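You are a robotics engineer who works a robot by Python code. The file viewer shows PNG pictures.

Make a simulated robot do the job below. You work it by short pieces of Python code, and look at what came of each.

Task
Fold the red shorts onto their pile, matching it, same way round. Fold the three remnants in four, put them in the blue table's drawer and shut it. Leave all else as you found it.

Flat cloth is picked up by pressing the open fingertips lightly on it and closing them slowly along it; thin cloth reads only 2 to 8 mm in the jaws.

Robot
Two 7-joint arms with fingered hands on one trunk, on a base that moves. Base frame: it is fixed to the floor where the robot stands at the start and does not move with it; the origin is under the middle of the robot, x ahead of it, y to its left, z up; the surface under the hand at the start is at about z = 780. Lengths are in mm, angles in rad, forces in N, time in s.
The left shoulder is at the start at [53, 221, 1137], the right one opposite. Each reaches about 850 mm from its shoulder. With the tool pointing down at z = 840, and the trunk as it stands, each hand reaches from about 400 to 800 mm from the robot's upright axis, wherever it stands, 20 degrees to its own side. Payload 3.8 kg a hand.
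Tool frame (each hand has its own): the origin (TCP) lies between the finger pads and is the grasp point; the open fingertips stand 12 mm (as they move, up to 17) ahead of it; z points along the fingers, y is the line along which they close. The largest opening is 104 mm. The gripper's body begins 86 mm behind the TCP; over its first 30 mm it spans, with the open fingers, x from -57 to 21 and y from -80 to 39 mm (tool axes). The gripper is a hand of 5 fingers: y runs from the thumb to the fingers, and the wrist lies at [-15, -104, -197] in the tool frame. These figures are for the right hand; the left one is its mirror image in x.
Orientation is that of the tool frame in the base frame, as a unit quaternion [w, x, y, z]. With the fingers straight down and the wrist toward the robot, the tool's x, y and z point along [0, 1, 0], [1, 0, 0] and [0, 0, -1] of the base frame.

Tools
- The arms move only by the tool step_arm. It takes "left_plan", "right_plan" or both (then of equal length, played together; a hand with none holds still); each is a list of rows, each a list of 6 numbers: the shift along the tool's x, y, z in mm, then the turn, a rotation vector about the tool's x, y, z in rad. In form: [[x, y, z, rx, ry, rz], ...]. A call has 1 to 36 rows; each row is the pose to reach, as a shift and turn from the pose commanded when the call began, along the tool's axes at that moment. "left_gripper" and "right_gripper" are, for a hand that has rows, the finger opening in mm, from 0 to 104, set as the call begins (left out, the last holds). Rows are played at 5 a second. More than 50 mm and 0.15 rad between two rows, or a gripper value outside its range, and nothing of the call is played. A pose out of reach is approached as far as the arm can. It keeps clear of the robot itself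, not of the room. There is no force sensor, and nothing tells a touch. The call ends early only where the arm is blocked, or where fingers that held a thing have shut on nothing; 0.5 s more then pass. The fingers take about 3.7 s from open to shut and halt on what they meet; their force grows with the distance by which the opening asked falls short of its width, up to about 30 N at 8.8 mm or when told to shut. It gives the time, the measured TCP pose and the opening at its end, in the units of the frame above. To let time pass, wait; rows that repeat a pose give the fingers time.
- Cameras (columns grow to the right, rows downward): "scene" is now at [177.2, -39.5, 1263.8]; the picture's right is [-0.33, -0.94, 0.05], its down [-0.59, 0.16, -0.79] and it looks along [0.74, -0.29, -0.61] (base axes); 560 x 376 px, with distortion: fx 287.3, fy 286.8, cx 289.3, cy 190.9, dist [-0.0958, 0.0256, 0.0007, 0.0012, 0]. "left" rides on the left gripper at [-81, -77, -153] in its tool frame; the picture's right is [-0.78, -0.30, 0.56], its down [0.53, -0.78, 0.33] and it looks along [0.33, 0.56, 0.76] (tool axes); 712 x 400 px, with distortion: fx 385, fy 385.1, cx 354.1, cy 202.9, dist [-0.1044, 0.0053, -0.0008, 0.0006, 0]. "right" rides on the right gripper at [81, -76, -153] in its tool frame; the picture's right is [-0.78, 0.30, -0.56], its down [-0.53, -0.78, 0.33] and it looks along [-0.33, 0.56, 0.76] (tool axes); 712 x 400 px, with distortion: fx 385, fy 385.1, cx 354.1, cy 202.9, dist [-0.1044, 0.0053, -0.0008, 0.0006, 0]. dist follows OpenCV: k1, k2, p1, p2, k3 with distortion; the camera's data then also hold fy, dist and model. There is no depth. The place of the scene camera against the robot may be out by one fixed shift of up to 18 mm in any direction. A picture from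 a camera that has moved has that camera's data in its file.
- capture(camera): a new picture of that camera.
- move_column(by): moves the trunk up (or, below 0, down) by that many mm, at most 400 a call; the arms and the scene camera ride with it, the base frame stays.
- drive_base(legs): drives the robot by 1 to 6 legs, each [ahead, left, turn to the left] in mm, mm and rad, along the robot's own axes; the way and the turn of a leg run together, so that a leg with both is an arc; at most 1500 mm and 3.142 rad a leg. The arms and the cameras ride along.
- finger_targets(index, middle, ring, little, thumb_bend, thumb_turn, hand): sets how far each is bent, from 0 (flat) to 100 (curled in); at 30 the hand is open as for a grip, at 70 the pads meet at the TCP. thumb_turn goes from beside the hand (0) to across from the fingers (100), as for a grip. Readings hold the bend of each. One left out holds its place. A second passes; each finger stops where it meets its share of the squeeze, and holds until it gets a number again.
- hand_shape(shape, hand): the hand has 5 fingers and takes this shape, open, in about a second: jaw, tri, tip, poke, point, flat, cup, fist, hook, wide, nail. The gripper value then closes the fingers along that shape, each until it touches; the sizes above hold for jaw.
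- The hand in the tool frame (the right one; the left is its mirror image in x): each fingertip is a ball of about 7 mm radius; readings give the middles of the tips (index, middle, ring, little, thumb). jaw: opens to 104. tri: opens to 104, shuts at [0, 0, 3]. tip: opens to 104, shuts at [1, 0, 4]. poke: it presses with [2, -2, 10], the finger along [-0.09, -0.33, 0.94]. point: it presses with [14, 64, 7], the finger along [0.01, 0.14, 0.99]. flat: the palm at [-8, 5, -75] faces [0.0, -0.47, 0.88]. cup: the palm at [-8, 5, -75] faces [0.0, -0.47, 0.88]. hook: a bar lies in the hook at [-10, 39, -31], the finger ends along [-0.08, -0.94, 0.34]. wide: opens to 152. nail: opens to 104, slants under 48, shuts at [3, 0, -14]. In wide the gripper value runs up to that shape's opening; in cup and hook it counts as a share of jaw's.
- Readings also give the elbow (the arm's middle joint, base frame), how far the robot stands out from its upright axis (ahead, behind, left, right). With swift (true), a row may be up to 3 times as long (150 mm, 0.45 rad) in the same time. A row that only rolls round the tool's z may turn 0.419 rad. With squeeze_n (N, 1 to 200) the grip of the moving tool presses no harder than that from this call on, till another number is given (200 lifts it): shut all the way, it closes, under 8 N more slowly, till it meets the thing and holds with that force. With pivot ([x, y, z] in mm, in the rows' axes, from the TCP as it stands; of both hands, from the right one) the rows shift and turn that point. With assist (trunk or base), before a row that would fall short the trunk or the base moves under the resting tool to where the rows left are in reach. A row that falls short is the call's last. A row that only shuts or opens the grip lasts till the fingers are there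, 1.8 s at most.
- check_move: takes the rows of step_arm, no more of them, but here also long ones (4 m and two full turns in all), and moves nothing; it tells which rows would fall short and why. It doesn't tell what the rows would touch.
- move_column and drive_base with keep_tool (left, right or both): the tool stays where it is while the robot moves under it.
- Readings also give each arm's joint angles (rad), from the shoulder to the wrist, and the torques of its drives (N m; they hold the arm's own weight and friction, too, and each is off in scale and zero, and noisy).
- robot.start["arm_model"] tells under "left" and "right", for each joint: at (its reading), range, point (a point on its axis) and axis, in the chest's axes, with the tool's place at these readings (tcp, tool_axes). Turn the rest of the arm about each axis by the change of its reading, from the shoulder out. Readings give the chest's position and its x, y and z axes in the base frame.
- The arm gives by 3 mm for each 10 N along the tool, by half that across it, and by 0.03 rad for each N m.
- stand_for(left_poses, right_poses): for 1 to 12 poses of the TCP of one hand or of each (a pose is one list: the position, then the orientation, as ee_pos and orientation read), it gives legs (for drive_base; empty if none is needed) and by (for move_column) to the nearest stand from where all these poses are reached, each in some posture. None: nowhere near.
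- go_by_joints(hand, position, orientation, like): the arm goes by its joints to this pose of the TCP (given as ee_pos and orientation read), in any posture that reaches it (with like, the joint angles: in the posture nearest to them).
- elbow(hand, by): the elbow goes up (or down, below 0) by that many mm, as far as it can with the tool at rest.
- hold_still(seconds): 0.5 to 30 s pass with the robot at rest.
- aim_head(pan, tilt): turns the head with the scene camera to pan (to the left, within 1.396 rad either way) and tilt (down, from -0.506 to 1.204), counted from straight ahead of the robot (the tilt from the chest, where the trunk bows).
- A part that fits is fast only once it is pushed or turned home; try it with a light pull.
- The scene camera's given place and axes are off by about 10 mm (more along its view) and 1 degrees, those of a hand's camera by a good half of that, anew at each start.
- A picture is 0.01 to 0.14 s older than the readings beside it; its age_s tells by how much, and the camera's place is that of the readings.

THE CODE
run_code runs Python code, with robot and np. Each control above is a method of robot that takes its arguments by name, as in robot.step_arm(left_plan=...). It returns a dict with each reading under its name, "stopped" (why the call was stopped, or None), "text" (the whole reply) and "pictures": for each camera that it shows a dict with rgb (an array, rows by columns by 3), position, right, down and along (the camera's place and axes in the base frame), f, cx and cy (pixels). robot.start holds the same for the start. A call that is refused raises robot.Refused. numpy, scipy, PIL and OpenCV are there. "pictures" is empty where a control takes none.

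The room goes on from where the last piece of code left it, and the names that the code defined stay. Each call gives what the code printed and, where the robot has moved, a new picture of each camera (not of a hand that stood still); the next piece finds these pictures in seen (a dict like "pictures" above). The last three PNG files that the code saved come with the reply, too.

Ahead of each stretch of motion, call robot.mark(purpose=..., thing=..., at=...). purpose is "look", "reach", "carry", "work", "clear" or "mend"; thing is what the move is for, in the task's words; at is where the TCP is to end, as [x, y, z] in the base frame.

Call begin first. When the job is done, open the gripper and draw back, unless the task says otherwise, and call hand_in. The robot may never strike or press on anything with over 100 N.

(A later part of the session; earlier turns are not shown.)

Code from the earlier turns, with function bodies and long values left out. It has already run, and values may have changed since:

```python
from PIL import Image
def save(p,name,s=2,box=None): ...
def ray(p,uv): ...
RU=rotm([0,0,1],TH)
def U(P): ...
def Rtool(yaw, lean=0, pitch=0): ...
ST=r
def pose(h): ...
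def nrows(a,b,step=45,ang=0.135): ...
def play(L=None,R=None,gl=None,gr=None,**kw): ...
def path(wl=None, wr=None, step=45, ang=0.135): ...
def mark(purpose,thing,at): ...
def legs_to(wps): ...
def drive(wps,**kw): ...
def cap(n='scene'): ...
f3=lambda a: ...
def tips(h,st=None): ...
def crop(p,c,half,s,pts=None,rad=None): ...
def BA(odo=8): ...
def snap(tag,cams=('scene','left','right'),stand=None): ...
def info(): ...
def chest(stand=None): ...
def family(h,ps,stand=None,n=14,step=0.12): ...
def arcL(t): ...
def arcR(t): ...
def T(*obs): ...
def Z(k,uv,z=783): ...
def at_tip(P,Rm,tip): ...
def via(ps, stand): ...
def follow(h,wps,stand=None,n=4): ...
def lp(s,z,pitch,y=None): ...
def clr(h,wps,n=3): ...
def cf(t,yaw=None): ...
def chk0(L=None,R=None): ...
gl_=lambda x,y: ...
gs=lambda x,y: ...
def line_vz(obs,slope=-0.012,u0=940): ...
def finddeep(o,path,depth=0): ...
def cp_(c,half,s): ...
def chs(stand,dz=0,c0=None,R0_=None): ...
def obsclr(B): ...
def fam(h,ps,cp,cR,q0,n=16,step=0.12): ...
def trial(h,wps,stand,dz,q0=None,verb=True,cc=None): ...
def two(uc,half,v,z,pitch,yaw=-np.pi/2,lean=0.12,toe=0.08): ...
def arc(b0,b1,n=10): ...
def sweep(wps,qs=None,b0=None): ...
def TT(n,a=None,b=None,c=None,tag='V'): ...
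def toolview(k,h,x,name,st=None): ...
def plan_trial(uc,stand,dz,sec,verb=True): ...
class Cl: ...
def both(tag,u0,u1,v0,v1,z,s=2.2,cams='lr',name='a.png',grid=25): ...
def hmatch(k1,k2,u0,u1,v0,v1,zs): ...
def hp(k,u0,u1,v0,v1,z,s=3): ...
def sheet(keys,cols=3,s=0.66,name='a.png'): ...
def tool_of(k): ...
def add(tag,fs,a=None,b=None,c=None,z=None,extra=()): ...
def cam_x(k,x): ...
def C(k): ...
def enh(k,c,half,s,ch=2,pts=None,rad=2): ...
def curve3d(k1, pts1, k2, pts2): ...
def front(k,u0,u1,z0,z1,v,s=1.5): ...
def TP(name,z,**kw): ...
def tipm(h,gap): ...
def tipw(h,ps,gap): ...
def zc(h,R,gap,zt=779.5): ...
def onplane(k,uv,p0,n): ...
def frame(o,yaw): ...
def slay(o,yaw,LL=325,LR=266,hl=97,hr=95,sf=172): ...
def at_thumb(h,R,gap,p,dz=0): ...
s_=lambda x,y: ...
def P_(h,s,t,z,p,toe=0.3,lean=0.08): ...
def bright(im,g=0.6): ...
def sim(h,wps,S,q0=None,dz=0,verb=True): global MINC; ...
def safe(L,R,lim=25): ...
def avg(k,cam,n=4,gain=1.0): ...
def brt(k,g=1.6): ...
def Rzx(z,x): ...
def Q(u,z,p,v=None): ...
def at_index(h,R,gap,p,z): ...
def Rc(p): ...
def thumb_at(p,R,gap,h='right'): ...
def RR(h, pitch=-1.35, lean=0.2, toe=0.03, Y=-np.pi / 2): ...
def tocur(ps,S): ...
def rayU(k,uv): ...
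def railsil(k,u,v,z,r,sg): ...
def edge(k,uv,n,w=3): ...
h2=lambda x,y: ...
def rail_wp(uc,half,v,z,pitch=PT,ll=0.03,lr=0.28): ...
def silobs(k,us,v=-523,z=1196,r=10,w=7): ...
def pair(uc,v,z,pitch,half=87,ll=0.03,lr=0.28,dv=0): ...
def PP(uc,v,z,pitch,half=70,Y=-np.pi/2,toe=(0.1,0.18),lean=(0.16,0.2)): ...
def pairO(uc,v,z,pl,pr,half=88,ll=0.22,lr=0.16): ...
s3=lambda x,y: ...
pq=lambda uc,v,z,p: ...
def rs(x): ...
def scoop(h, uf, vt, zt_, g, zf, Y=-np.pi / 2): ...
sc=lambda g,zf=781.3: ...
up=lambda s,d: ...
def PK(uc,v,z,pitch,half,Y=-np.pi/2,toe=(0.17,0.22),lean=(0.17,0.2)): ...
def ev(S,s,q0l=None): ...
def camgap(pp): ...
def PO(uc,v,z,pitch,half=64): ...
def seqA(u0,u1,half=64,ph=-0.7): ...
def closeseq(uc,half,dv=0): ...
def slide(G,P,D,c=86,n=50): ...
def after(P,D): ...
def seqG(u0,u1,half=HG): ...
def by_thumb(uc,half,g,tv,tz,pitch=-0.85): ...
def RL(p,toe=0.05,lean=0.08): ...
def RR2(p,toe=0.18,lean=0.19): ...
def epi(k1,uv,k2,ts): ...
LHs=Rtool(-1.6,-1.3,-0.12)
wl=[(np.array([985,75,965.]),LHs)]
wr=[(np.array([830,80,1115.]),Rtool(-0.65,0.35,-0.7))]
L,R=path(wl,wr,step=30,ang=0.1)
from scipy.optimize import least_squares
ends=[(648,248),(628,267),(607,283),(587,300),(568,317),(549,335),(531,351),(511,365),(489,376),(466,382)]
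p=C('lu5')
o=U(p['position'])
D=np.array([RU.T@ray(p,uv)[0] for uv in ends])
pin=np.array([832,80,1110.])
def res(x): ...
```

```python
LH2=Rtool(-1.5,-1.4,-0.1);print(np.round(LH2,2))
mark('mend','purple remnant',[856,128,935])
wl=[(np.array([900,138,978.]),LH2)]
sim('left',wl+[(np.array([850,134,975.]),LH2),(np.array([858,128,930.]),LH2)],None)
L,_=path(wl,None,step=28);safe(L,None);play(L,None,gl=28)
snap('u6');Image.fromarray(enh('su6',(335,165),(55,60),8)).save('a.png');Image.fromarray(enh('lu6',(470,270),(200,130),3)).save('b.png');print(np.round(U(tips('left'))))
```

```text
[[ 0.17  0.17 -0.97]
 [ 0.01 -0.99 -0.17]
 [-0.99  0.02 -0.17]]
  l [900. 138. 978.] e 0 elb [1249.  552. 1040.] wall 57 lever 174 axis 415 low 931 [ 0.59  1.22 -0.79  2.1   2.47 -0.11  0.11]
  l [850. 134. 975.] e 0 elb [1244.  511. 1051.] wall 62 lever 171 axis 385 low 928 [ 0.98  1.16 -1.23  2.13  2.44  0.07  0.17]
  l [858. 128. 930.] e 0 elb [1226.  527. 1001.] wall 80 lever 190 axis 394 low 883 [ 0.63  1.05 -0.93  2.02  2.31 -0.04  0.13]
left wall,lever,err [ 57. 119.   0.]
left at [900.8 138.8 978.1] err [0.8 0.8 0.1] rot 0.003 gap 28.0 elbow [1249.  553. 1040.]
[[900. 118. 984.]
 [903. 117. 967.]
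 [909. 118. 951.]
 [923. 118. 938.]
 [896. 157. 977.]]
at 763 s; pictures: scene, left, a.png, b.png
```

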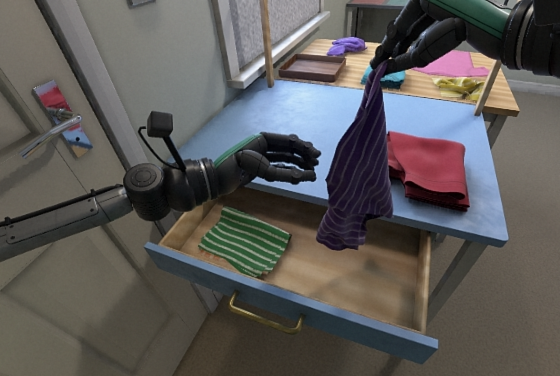

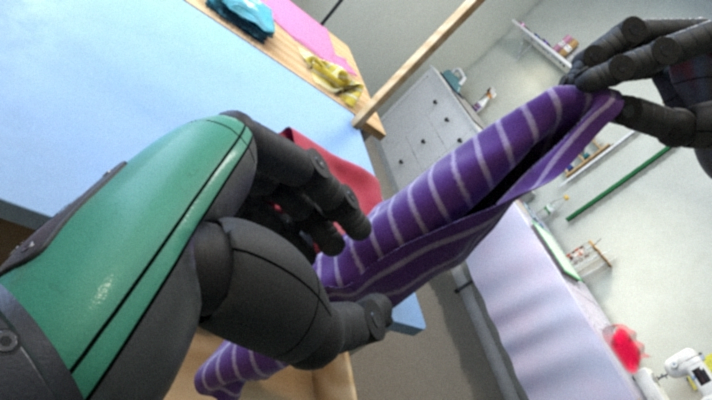

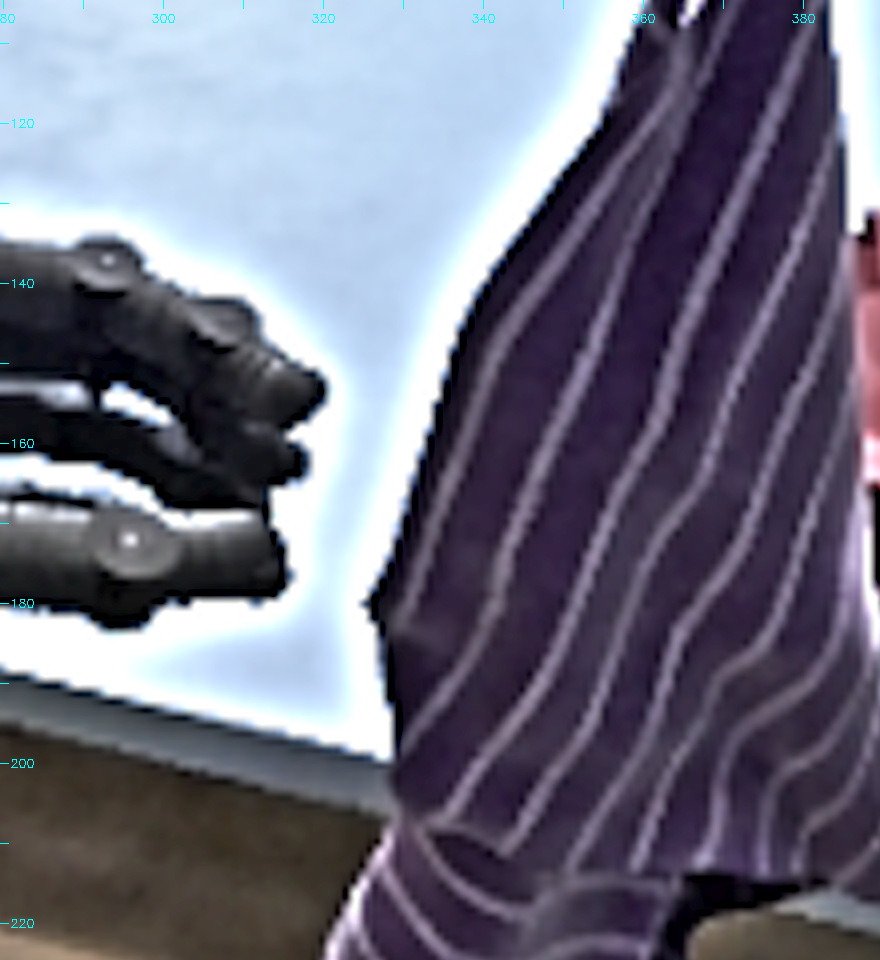

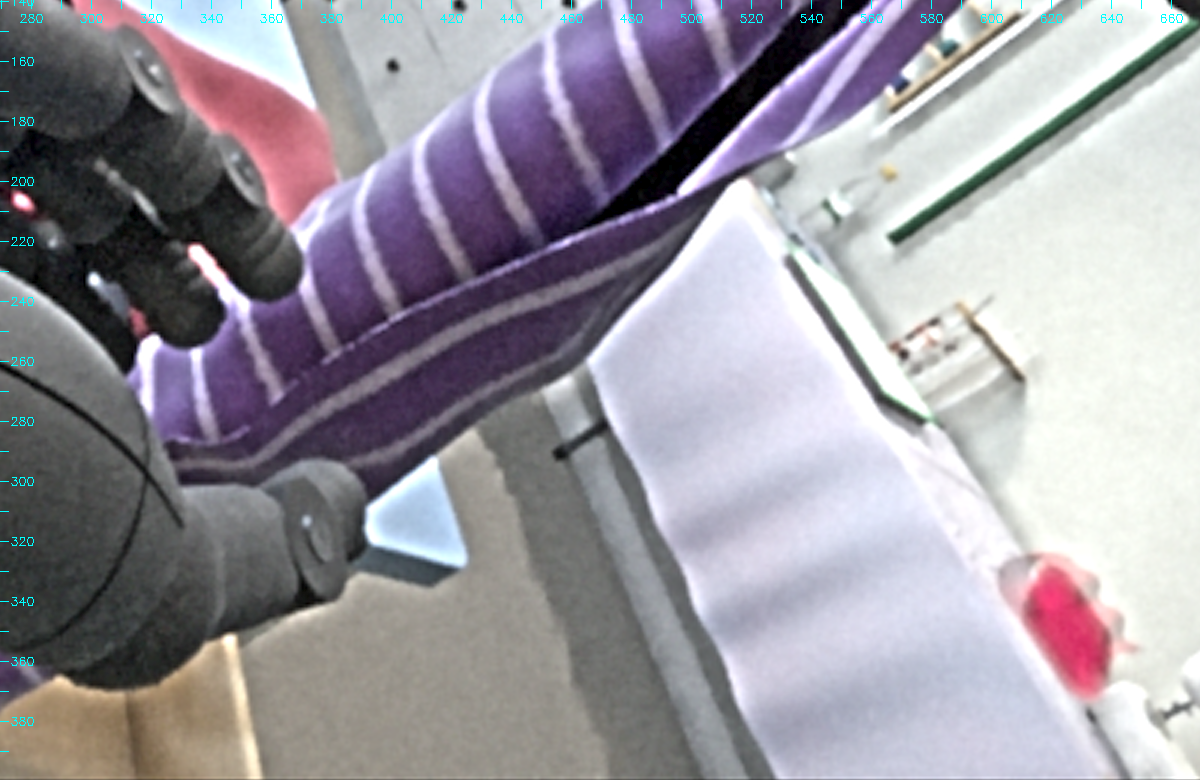

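```python
for b in[(513,167),(492,188),(471,207)]:
    print(b,[(a,*[np.round(x).tolist() if i==0 else x[0] for i,x in enumerate(T(('lu5',a),('lu6',b)))]) for a in ends[:5]])
for uv in[(420,238),(380,259),(350,283),(325,286)]:
    print(uv);epi('lu6',uv,'su6',(190,205,220,235,250))
```

```text
(513, 167) [((648, 248), [835.0, 97.0, 1052.0], 0.5), ((628, 267), [842.0, 102.0, 1045.0], 7.2), ((607, 283), [855.0, 109.0, 1040.0], 14.4), ((587, 300), [876.0, 120.0, 1037.0], 20.9), ((568, 317), [899.0, 131.0, 1035.0], 26.4)]
(492, 188) [((648, 248), [839.0, 100.0, 1044.0], 8.7), ((628, 267), [835.0, 100.0, 1036.0], 0.8), ((607, 283), [838.0, 102.0, 1029.0], 6.9), ((587, 300), [853.0, 110.0, 1024.0], 14.4), ((568, 317), [874.0, 121.0, 1023.0], 21.0)]
(471, 207) [((648, 248), [856.0, 110.0, 1040.0], 16.2), ((628, 267), [842.0, 104.0, 1029.0], 8.8), ((607, 283), [834.0, 101.0, 1020.0], 1.2), ((587, 300), [839.0, 104.0, 1013.0], 6.8), ((568, 317), [853.0, 112.0, 1009.0], 14.3)]
(420, 238)
   [880.0, 132.0, 1003.0] [326.6, 151.1]
   [869.0, 123.0, 997.0] [335.5, 152.4]
   [858.0, 115.0, 991.0] [344.1, 153.6]
   [847.0, 106.0, 986.0] [352.4, 154.9]
   [836.0, 98.0, 980.0] [360.4, 156.1]
(380, 259)
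   [889.0, 135.0, 984.0] [318.9, 162.1]
   [879.0, 127.0, 976.0] [327.0, 164.0]
   [869.0, 118.0, 969.0] [334.9, 165.8]
   [859.0, 110.0, 962.0] [342.4, 167.6]
   [849.0, 102.0, 954.0] [349.7, 169.3]
(350, 283)
   [897.0, 141.0, 968.0] [312.5, 172.3]
   [887.0, 134.0, 959.0] [320.1, 174.8]
   [878.0, 126.0, 951.0] [327.4, 177.1]
   [868.0, 118.0, 942.0] [334.4, 179.4]
   [858.0, 111.0, 933.0] [341.2, 181.6]
(325, 286)
   [905.0, 141.0, 959.0] [307.0, 175.2]
   [897.0, 133.0, 950.0] [314.1, 177.7]
   [888.0, 125.0, 941.0] [320.9, 180.2]
   [879.0, 117.0, 932.0] [327.5, 182.5]
   [870.0, 110.0, 922.0] [333.8, 184.8]
at 763 s; pictures: none, as the robot has not moved
```

```python
L,_=path([(np.array([880,128,978.]),LH2),(np.array([852,124,978.]),LH2)],None,step=14);play(L,None,gl=28)
L,_=path([(np.array([852,124,974.]),LH2),(np.array([853,124,955.]),LH2),(np.array([855,123,940.]),LH2)],None,step=[1.4,10,8]);play(L,None,gl=5)
snap('u7');Image.fromarray(enh('su7',(345,175),(55,60),8)).save('a.png');Image.fromarray(enh('lu7',(420,270),(200,130),3)).save('b.png');print(np.round(U(tips('left'))))
```

```text
left at [851.6 124.6 978.4] err [-0.4  0.6  0.4] rot 0.005 gap 27.8 elbow [1243.  503. 1057.]
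left at [855.5 122.5 943.5] err [ 0.5 -0.5  3.5] rot 0.004 gap 6.1 elbow [1230.  517. 1012.]
[[852. 112. 949.]
 [855. 114. 931.]
 [862. 118. 916.]
 [875. 118. 902.]
 [855. 125. 946.]]
at 767 s; pictures: scene, left, a.png, b.png
```

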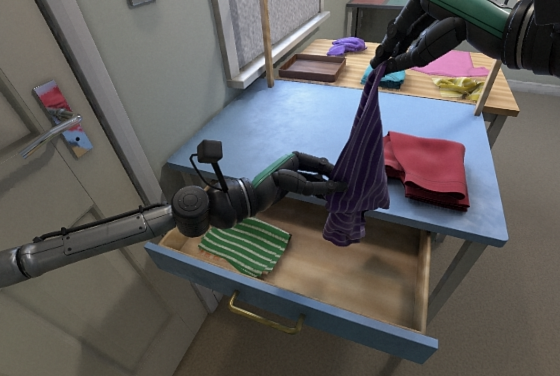

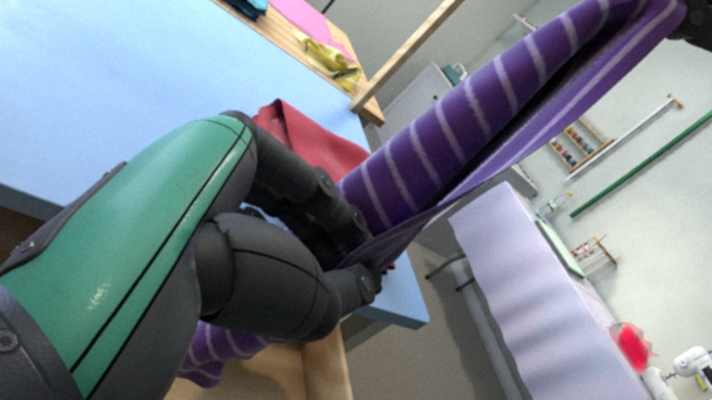

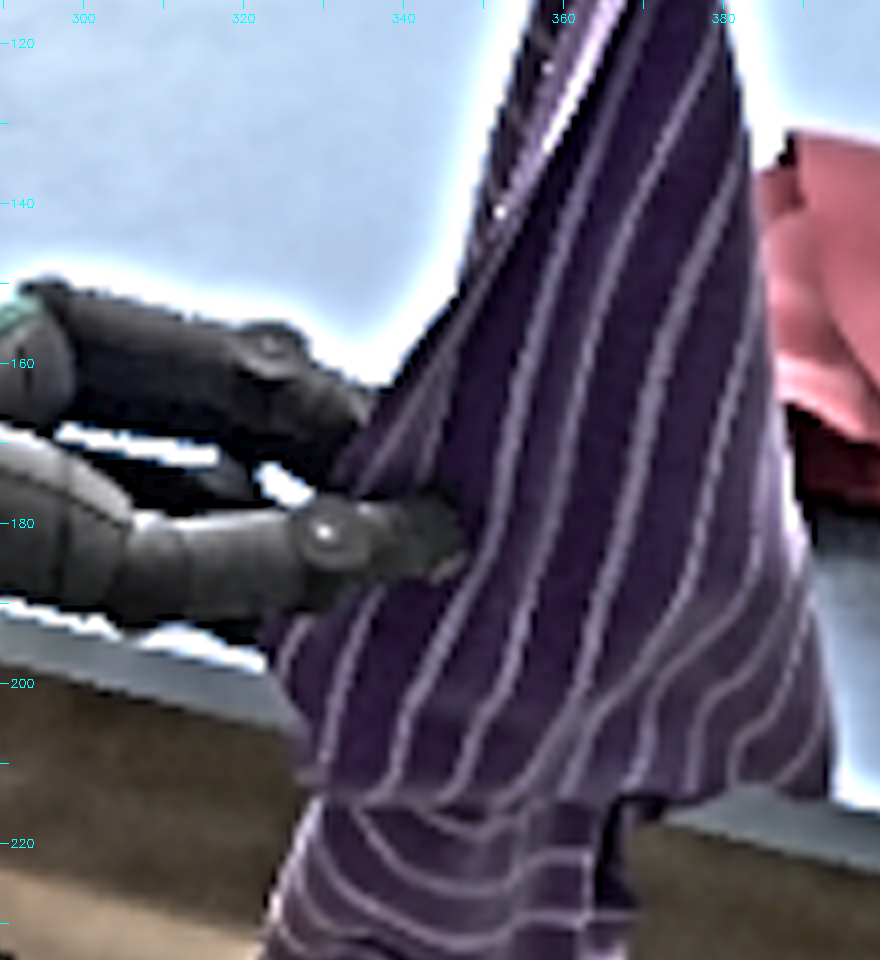

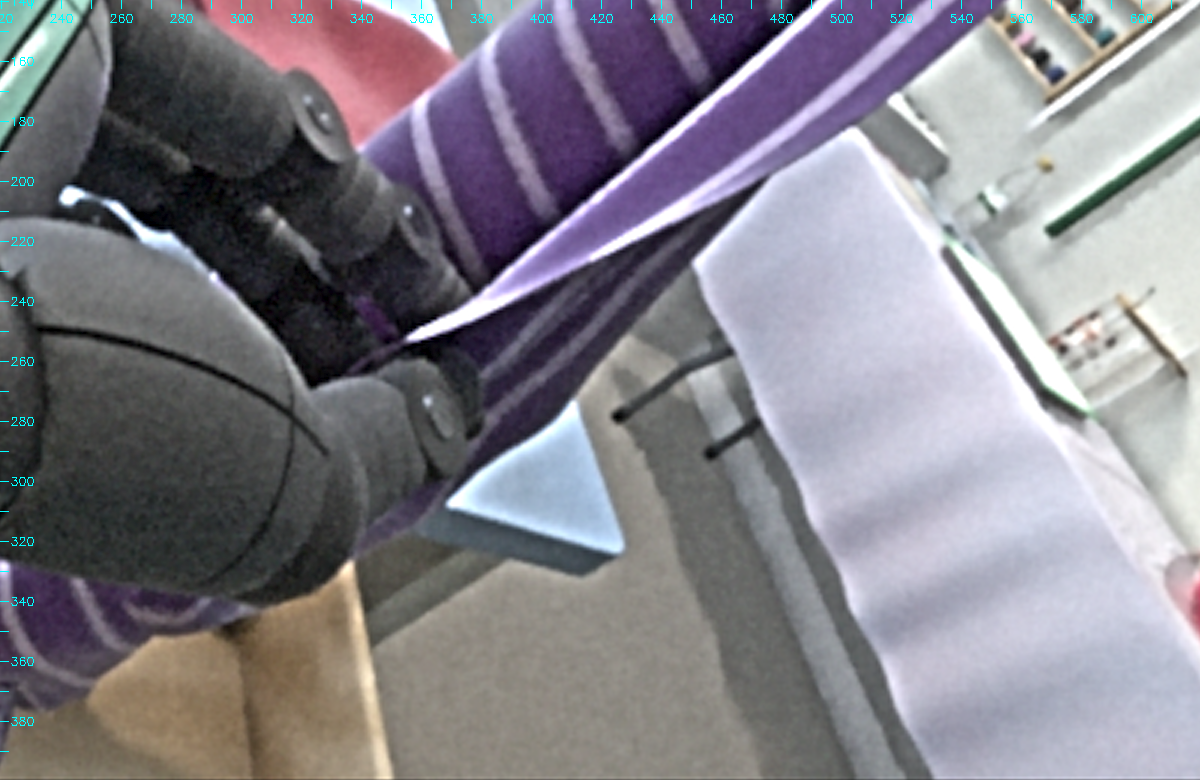

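```python
L=[(np.array([855,123,943.]),LH2)]*2+[(np.array([856+0.7*i,123-0.5*i,943.-6*i]),LH2) for i in range(1,5)]
play(L,None,gl=12)
snap('u8');Image.fromarray(enh('su8',(345,195),(45,45),10)).save('a.png');Image.fromarray(enh('lu8',(380,270),(150,110),4)).save('b.png');print(np.round(U(tips('left'))))
```

```text
left at [858.9 122.3 919.5] err [0.1 1.3 0.5] rot 0.003 gap 9.4 elbow [1218.  528.  987.]
[[857. 108. 925.]
 [859. 109. 908.]
 [867. 108. 893.]
 [880. 109. 880.]
 [854. 134. 919.]]
at 771 s; pictures: scene, left, a.png, b.png
```

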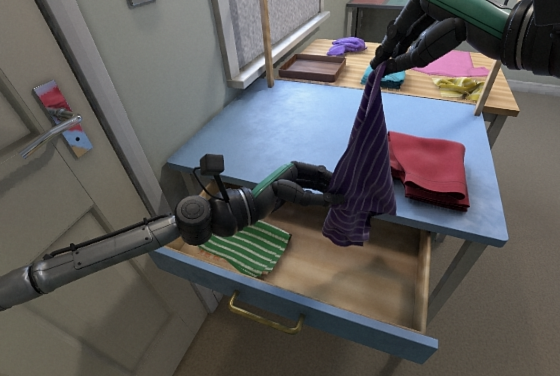

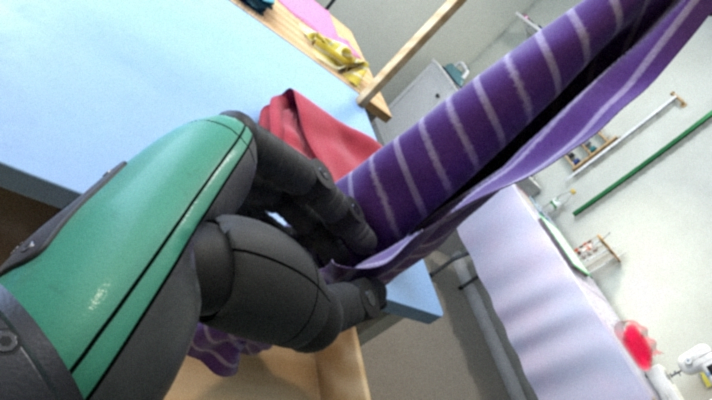

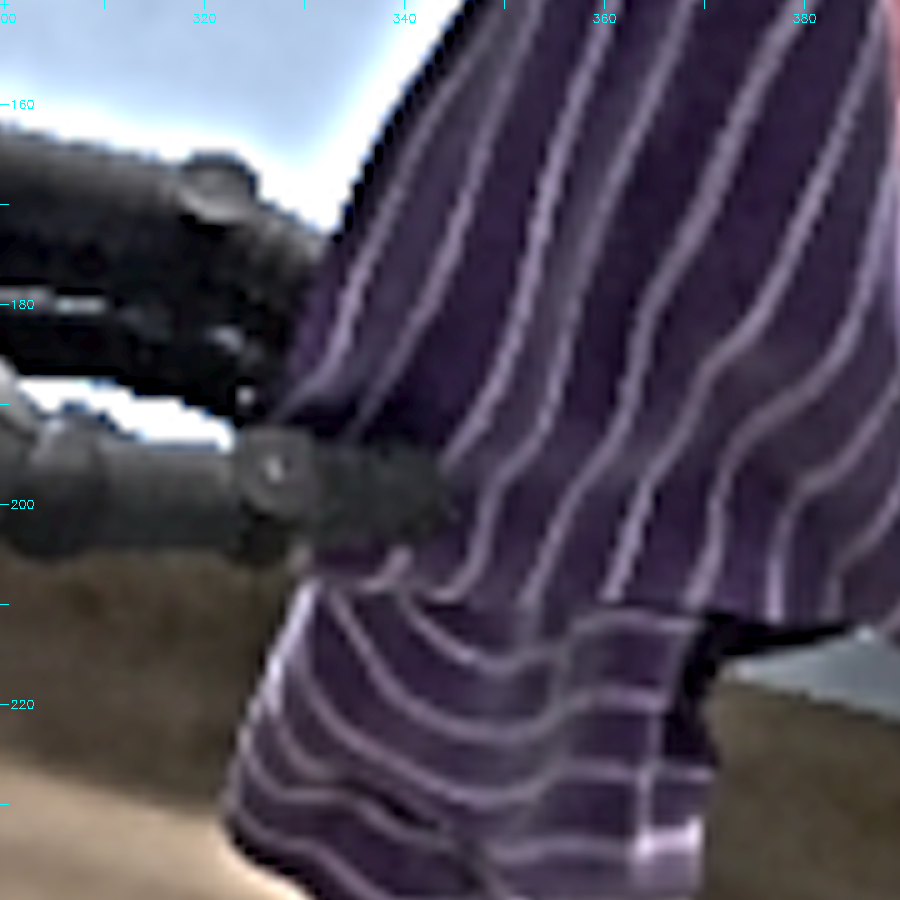

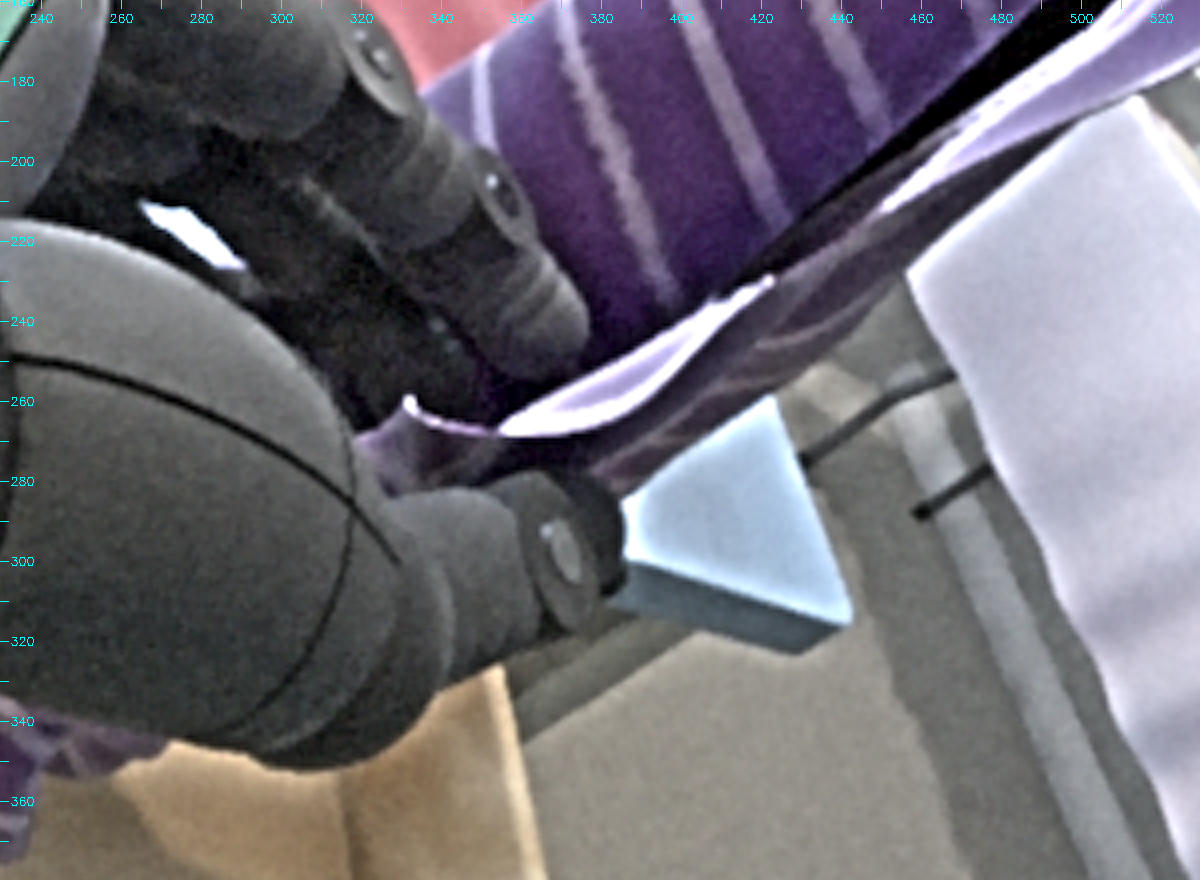

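```python
play([(np.array([860,123,920.]),LH2)]*4,None,gl=0,squeeze_n=14);info()
UP=935;HPU=97
def PU(uc,v,z,pitch,half=None): return PP(uc,v,z,pitch,HPU if half is None else half,toe=(0.08,0.15),lean=(0.12,0.15))
fin=PU(UP,75,1100,-0.8)
wl=[(np.array([930,110,955.]),Rtool(-1.58,-1.0,-0.3)),(np.array([995,90,1020.]),Rtool(-1.62,-0.55,-0.55)),fin[0]]
wr=[(np.array([830,80,1112.]),Rtool(-0.9,0.3,-0.72)),(np.array([832,78,1108.]),Rtool(-1.18,0.22,-0.76)),fin[1]]
sim('left',wl,None);sim('right',wr,None)
L,R=path(wl,wr,step=26);print([round(float(np.linalg.norm(a[0]-b[0]))) for a,b in zip(L,R)],round(float(np.linalg.norm(pose('left')[0]-pose('right')[0]))))
```

```text
left at [860.6 123.6 920. ] err [0.6 0.6 0. ] rot 0.002 gap 0.0 elbow [1219.  530.  987.]
left tq [10.03, 2.89, 8.1, 4.33, 0.01, 0.35, 0.01] bend [67.0, 70.0, 72.0, 72.0, 32.0, 100.0] tipz [919.2 901.  885.1 872.5 911. ]
right tq [12.9, 0.01, 8.17, -0.25, -0.37, 0.92, 0.02] bend [70.0, 71.0, 72.0, 72.0, 70.0, 100.0] tipz [1106.7 1101.3 1097.2 1102.5 1098.5]
  l [930. 110. 955.] e 0 elb [1258.  511. 1148.] wall 48 lever 171 axis 418 low 927 [ 1.95  1.26 -2.18  2.13  2.79  0.18 -0.22]
  l [ 995.   90. 1020.] e 17 elb [1258.  530. 1191.] wall 48 lever 191 axis 409 low 1018 [ 2.45  1.27 -2.54  2.18  2.83  0.4  -0.61]
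  l [1032.   75. 1100.] e 12 elb [1261.  549. 1191.] wall 45 lever 211 axis 398 low 1072 [ 2.6   1.33 -2.54  2.24  2.83  0.59 -1.09]
  r [ 830.   80. 1112.] e 0 elb [ 354.  302. 1143.] wall 534 lever 510 axis 338 low 1071 [ 1.72  0.89 -1.43  2.17  0.51 -0.74  1.47]
  r [ 832.   78. 1108.] e 0 elb [ 396.  275. 1140.] wall 517 lever 498 axis 293 low 1068 [ 1.71  0.72 -1.45  2.22  0.27 -1.22  1.63]
  r [ 838.   75. 1100.] e 0 elb [ 455.  251. 1142.] wall 462 lever 440 axis 273 low 1070 [ 1.72  0.51 -1.51  2.14  0.16 -1.6   1.68]
[196, 191, 189, 189, 183, 181, 182, 186, 183, 184, 188, 194] 202
at 772 s; pictures: scene, left
```

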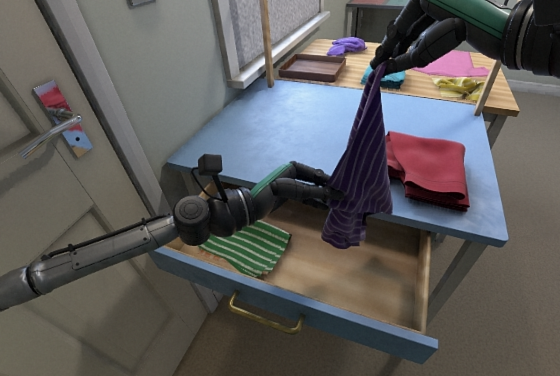

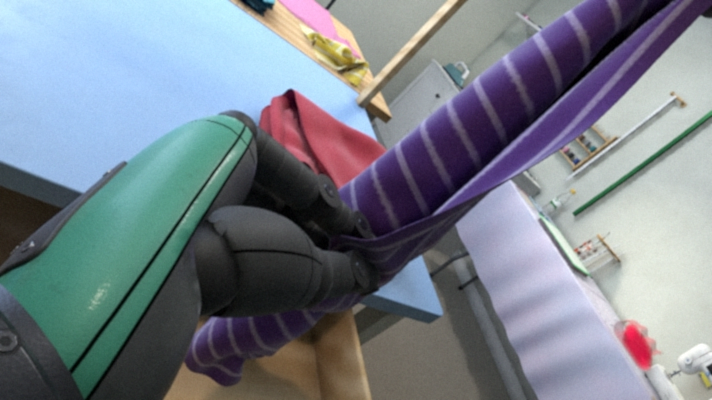

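```python
print(ST['left_fingertips'],ST['left_joint angles'],ST['left_bend'])
snap('u9',('scene','left'));Image.fromarray(enh('su9',(335,195),(45,45),10)).save('a.png');Image.fromarray(enh('lu9',(340,260),(130,100),4)).save('b.png')
for name,wl in dict(a=[(np.array([915,90,945.]),Rtool(-1.9,-1.0,-0.35)),(np.array([985,60,1005.]),Rtool(-1.95,-0.5,-0.65)),PU(UP,50,1090,-0.85)[0]],
                    b=[(np.array([900,100,925.]),Rtool(-1.75,-0.9,-0.55)),(np.array([975,70,985.]),Rtool(-1.8,-0.4,-0.85)),PU(UP,50,1090,-0.9)[0]],
                    c=[(np.array([880,60,920.]),Rtool(-1.7,-1.0,-0.3)),(np.array([950,20,965.]),Rtool(-1.75,-0.45,-0.6)),PU(UP,20,1090,-0.8)[0]]).items():
    print(name);sim('left',wl,None);L,_=path(wl,None,step=30);print(chk0(L,None))
```

```text
[[-7.0, 6.0, 4.6], [11.5, 5.3, 4.3], [28.3, -0.1, 0.0], [43.1, 1.7, -11.8], [1.2, -5.4, 4.2]] [0.564, 1.007, -0.859, 1.981, 2.231, -0.086, 0.166] [67.0, 70.0, 72.0, 72.0, 32.0, 100.0]
a
  l [915.  90. 945.] e 0 elb [1237.  500. 1041.] wall 69 lever 141 axis 432 low 918 [ 0.93  1.1  -0.99  1.85  2.07 -0.38  0.17]
  l [ 985.   60. 1005.] e 0 elb [1257.  523. 1091.] wall 49 lever 147 axis 444 low 997 [ 1.15  1.28 -1.11  1.98  1.29 -0.22  0.62]
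  l [1032.   50. 1090.] e 0 elb [1257.  530. 1081.] wall 49 lever 185 axis 415 low 1009 [ 0.96  1.27 -0.75  2.19  0.25 -0.66  1.28]
OK
b
  l [900. 100. 925.] e 0 elb [1249.  492. 1096.] wall 57 lever 163 axis 387 low 903 [ 1.44  1.19 -1.76  2.12  2.63  0.39 -0.35]
  l [975.  70. 985.] e 0 elb [1259.  517. 1121.] wall 47 lever 176 axis 390 low 968 [ 1.61  1.29 -1.82  2.17  2.6   0.55 -0.76]
  l [1032.   50. 1090.] e 4 elb [1254.  527. 1208.] wall 52 lever 211 axis 413 low 1063 [ 2.55  1.22 -2.54  2.19  2.83  0.66 -0.97]
OK
c
  l [880.  60. 920.] e 0 elb [1227.  439. 1119.] wall 79 lever 140 axis 439 low 892 [ 1.67  1.   -1.94  1.85  2.33  0.1   0.21]
  l [950.  20. 965.] e 0 elb [1206.  430. 1228.] wall 100 lever 205 axis 423 low 958 [ 2.28  0.86 -2.52  1.94  2.76  0.47 -0.35]
  l [1032.   20. 1090.] e 13 elb [1238.  500. 1236.] wall 68 lever 216 axis 433 low 1080 [ 2.55  1.08 -2.54  2.04  2.83  0.55 -0.86]
OK
at 772 s; pictures: scene, a.png, b.png
```

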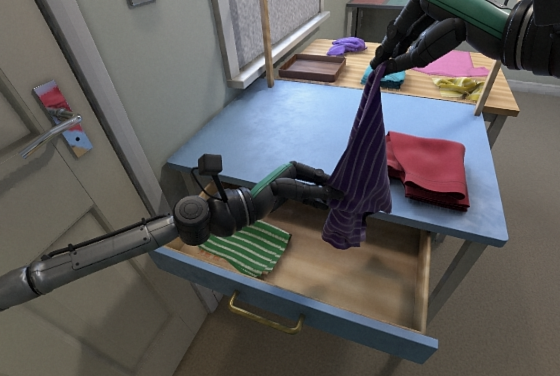

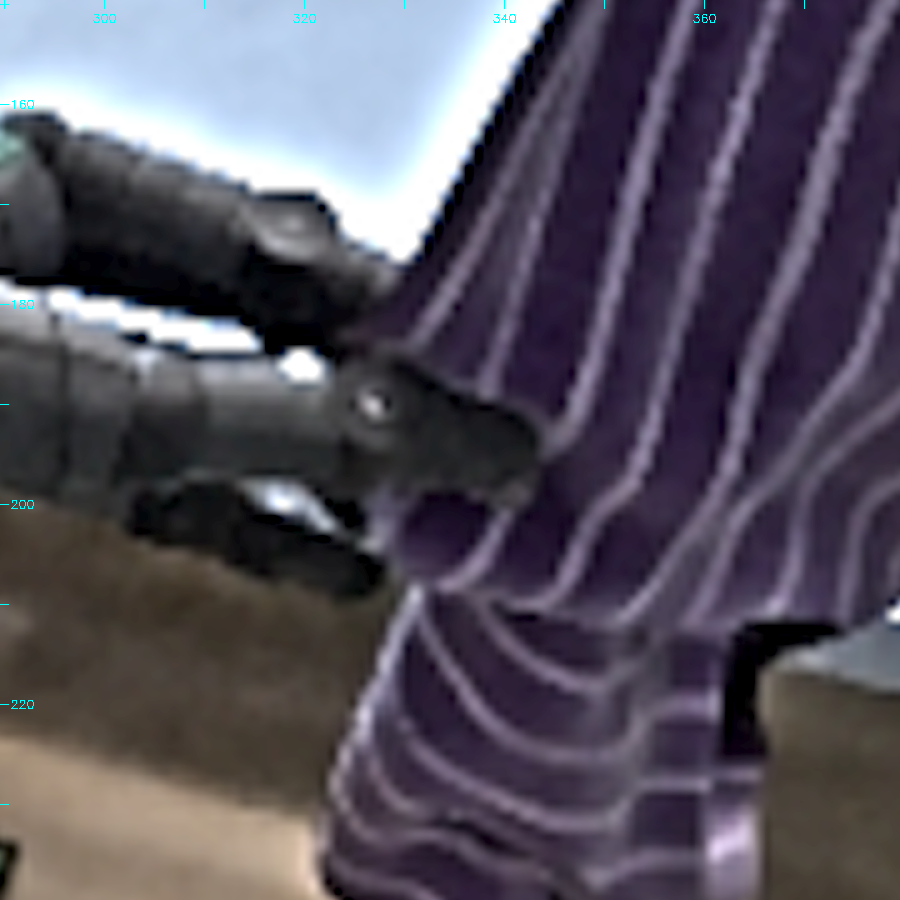

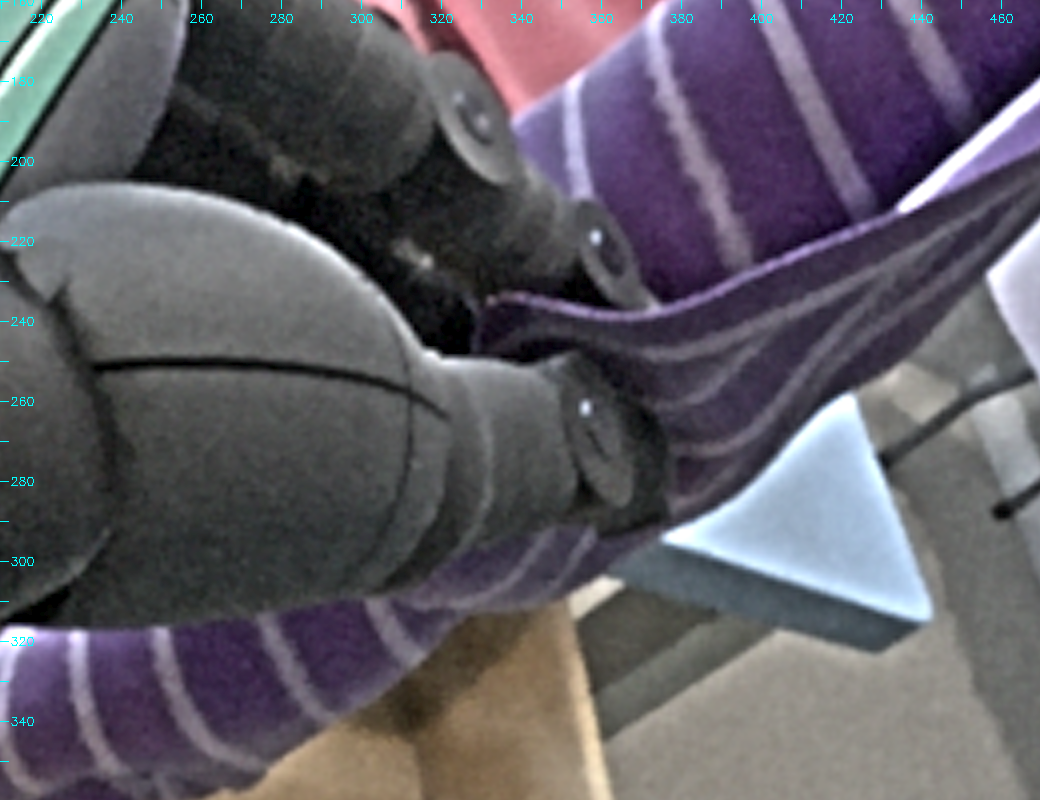

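```python
HPU=98
fin=PU(920,50,1090,-0.88)
wl=[(np.array([905,95,940.]),Rtool(-2.0,-1.05,-0.3)),(np.array([970,60,1000.]),Rtool(-2.05,-0.55,-0.62)),(np.array([1003,52,1055.]),Rtool(-1.85,-0.25,-0.8)),fin[0]]
wr=[(np.array([828,75,1110.]),Rtool(-0.9,0.3,-0.72)),(np.array([824,62,1102.]),Rtool(-1.15,0.22,-0.78)),(np.array([822,55,1095.]),Rtool(-1.3,0.18,-0.83)),fin[1]]
sim('left',wl,None);sim('right',wr,None)
L,R=path(wl,wr,step=24,ang=0.12);d=[round(float(np.linalg.norm(a[0]-b[0]))) for a,b in zip(L,R)];print(d);assert max(d)<=201
safe(L,R);play(L,R);print(ST['left_joint angles'])
snap('v0');save(brt('sv0',1.5),'a.png',2);save(brt('lv0',1.6),'b.png',1.3);save(brt('rv0',1.6),'c.png',1.3)
```

```text
l [905.  95. 940.] e 0 elb [1220.  486. 1014.] wall 86 lever 139 axis 418 low 911 [ 0.85  0.98 -0.85  1.73  2.15 -0.62  0.04]
  l [ 970.   60. 1000.] e 0 elb [1247.  511. 1063.] wall 59 lever 136 axis 440 low 990 [ 0.98  1.18 -0.89  1.89  1.76 -0.36  0.11]
  l [1003.   52. 1055.] e 0 elb [1253.  533. 1066.] wall 53 lever 167 axis 419 low 994 [ 0.83  1.23 -0.68  2.11  0.54 -0.41  1.07]
  l [1018.   50. 1090.] e 0 elb [1245.  522. 1046.] wall 61 lever 180 axis 407 low 974 [ 0.78  1.15 -0.57  2.21  0.21 -0.72  1.19]
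  r [ 828.   75. 1110.] e 0 elb [ 354.  303. 1142.] wall 536 lever 513 axis 343 low 1070 [ 1.71  0.89 -1.43  2.16  0.51 -0.72  1.47]
  r [ 824.   62. 1102.] e 0 elb [ 385.  281. 1131.] wall 530 lever 507 axis 312 low 1059 [ 1.67  0.77 -1.44  2.19  0.23 -1.12  1.61]
  r [ 822.   55. 1095.] e 0 elb [ 412.  267. 1126.] wall 502 lever 475 axis 298 low 1054 [ 1.65  0.66 -1.48  2.17  0.09 -1.35  1.66]
  r [ 822.   50. 1090.] e 0 elb [ 439.  256. 1122.] wall 477 lever 447 axis 292 low 1050 [ 1.65  0.56 -1.53  2.12 -0.   -1.53  1.68]
[197, 193, 190, 188, 182, 177, 175, 176, 178, 177, 178, 181, 185, 188, 191, 196]
left wall,lever,err [ 52. 133.   0.]
left at [1018.1   50.4 1090.9] err [0.1 0.4 0.9] rot 0.004 gap 0.0 elbow [1244.  521. 1041.]
right at [ 821.3   50.4 1089.4] err [-0.7  0.4 -0.6] rot 0.003 gap 0.0 elbow [ 438.  257. 1117.]
[0.761, 1.134, -0.532, 2.218, 0.22, -0.723, 1.164]
at 777 s; pictures: scene, right, left, a.png, b.png, c.png
```

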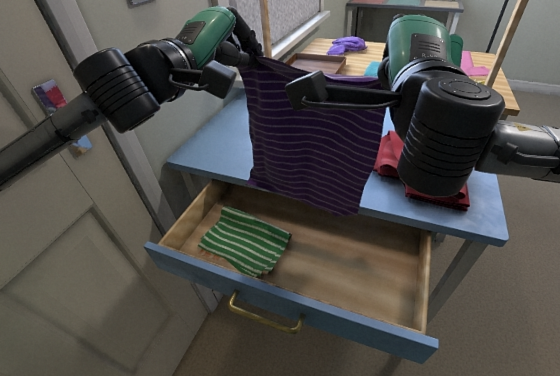

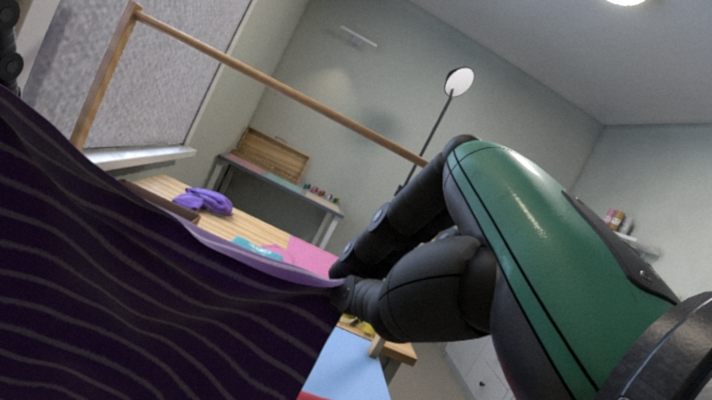

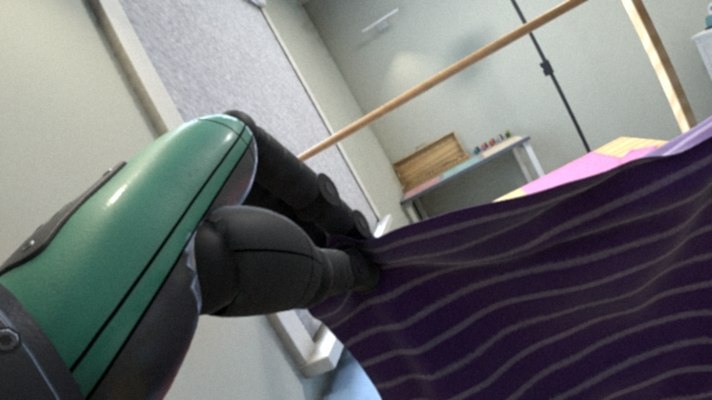

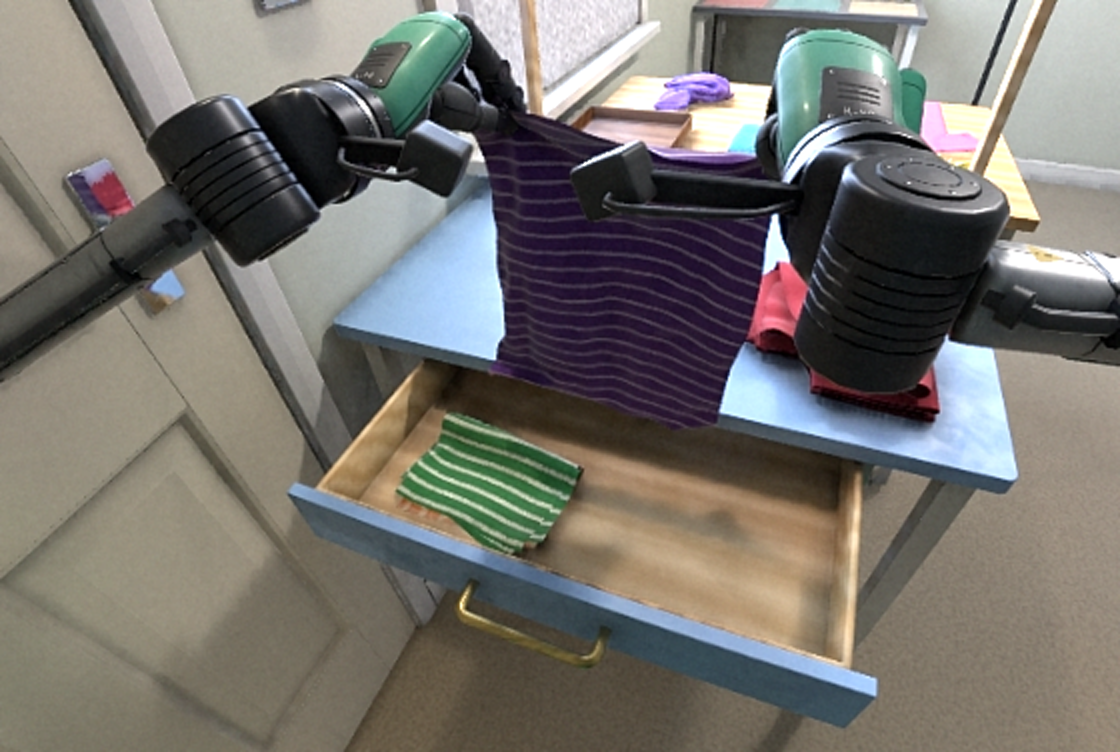

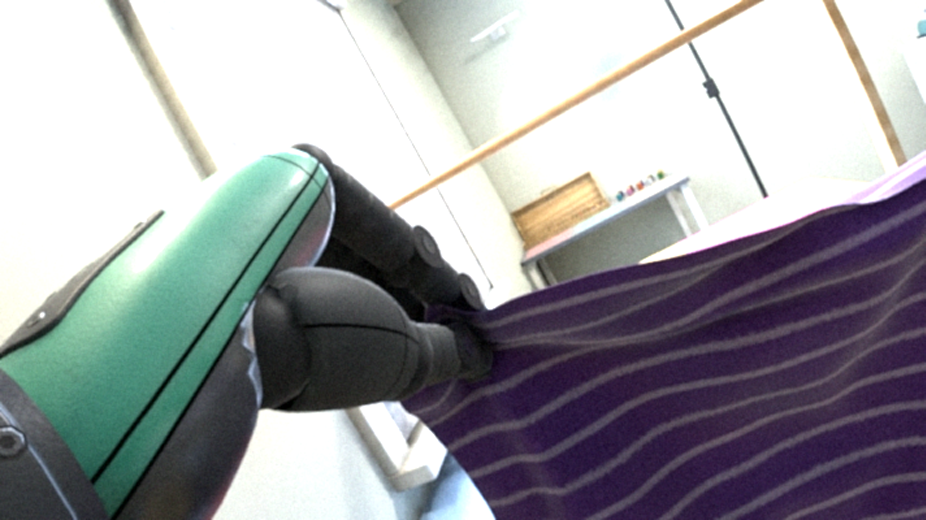

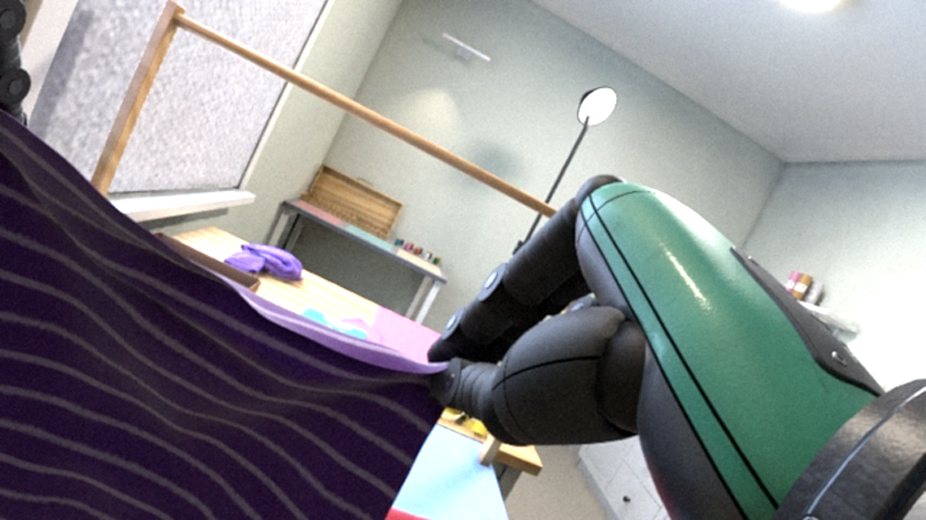

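```python
Image.fromarray(enh('sv0',(310,150),(85,85),6)).save('a.png')
for v in(20,35,50): print(v,onplane('sv0',(245,186),(0,v,0),np.array([0,1.,0])),onplane('sv0',(358,212),(0,v,0),np.array([0,1.,0])),onplane('sv0',(340,214),(0,v,0),np.array([0,1.,0])),onplane('sv0',(300,203),(0,v,0),np.array([0,1.,0])))
Image.fromarray(front('sv0',760,1100,700,1130,35,s=2)).save('b.png')
```

```text
20 [1102.1   20.   772.2] [829.2  20.  773. ] [867.3  20.  753.2] [961.8  20.  758.2]
35 [1091.8   35.   788.5] [828.4  35.  789.3] [865.1  35.  770.1] [956.3  35.  775. ]
50 [1081.4   50.   804.8] [827.5  50.  805.6] [862.9  50.  787.1] [950.8  50.  791.8]
at 777 s; pictures: a.png, b.png
```

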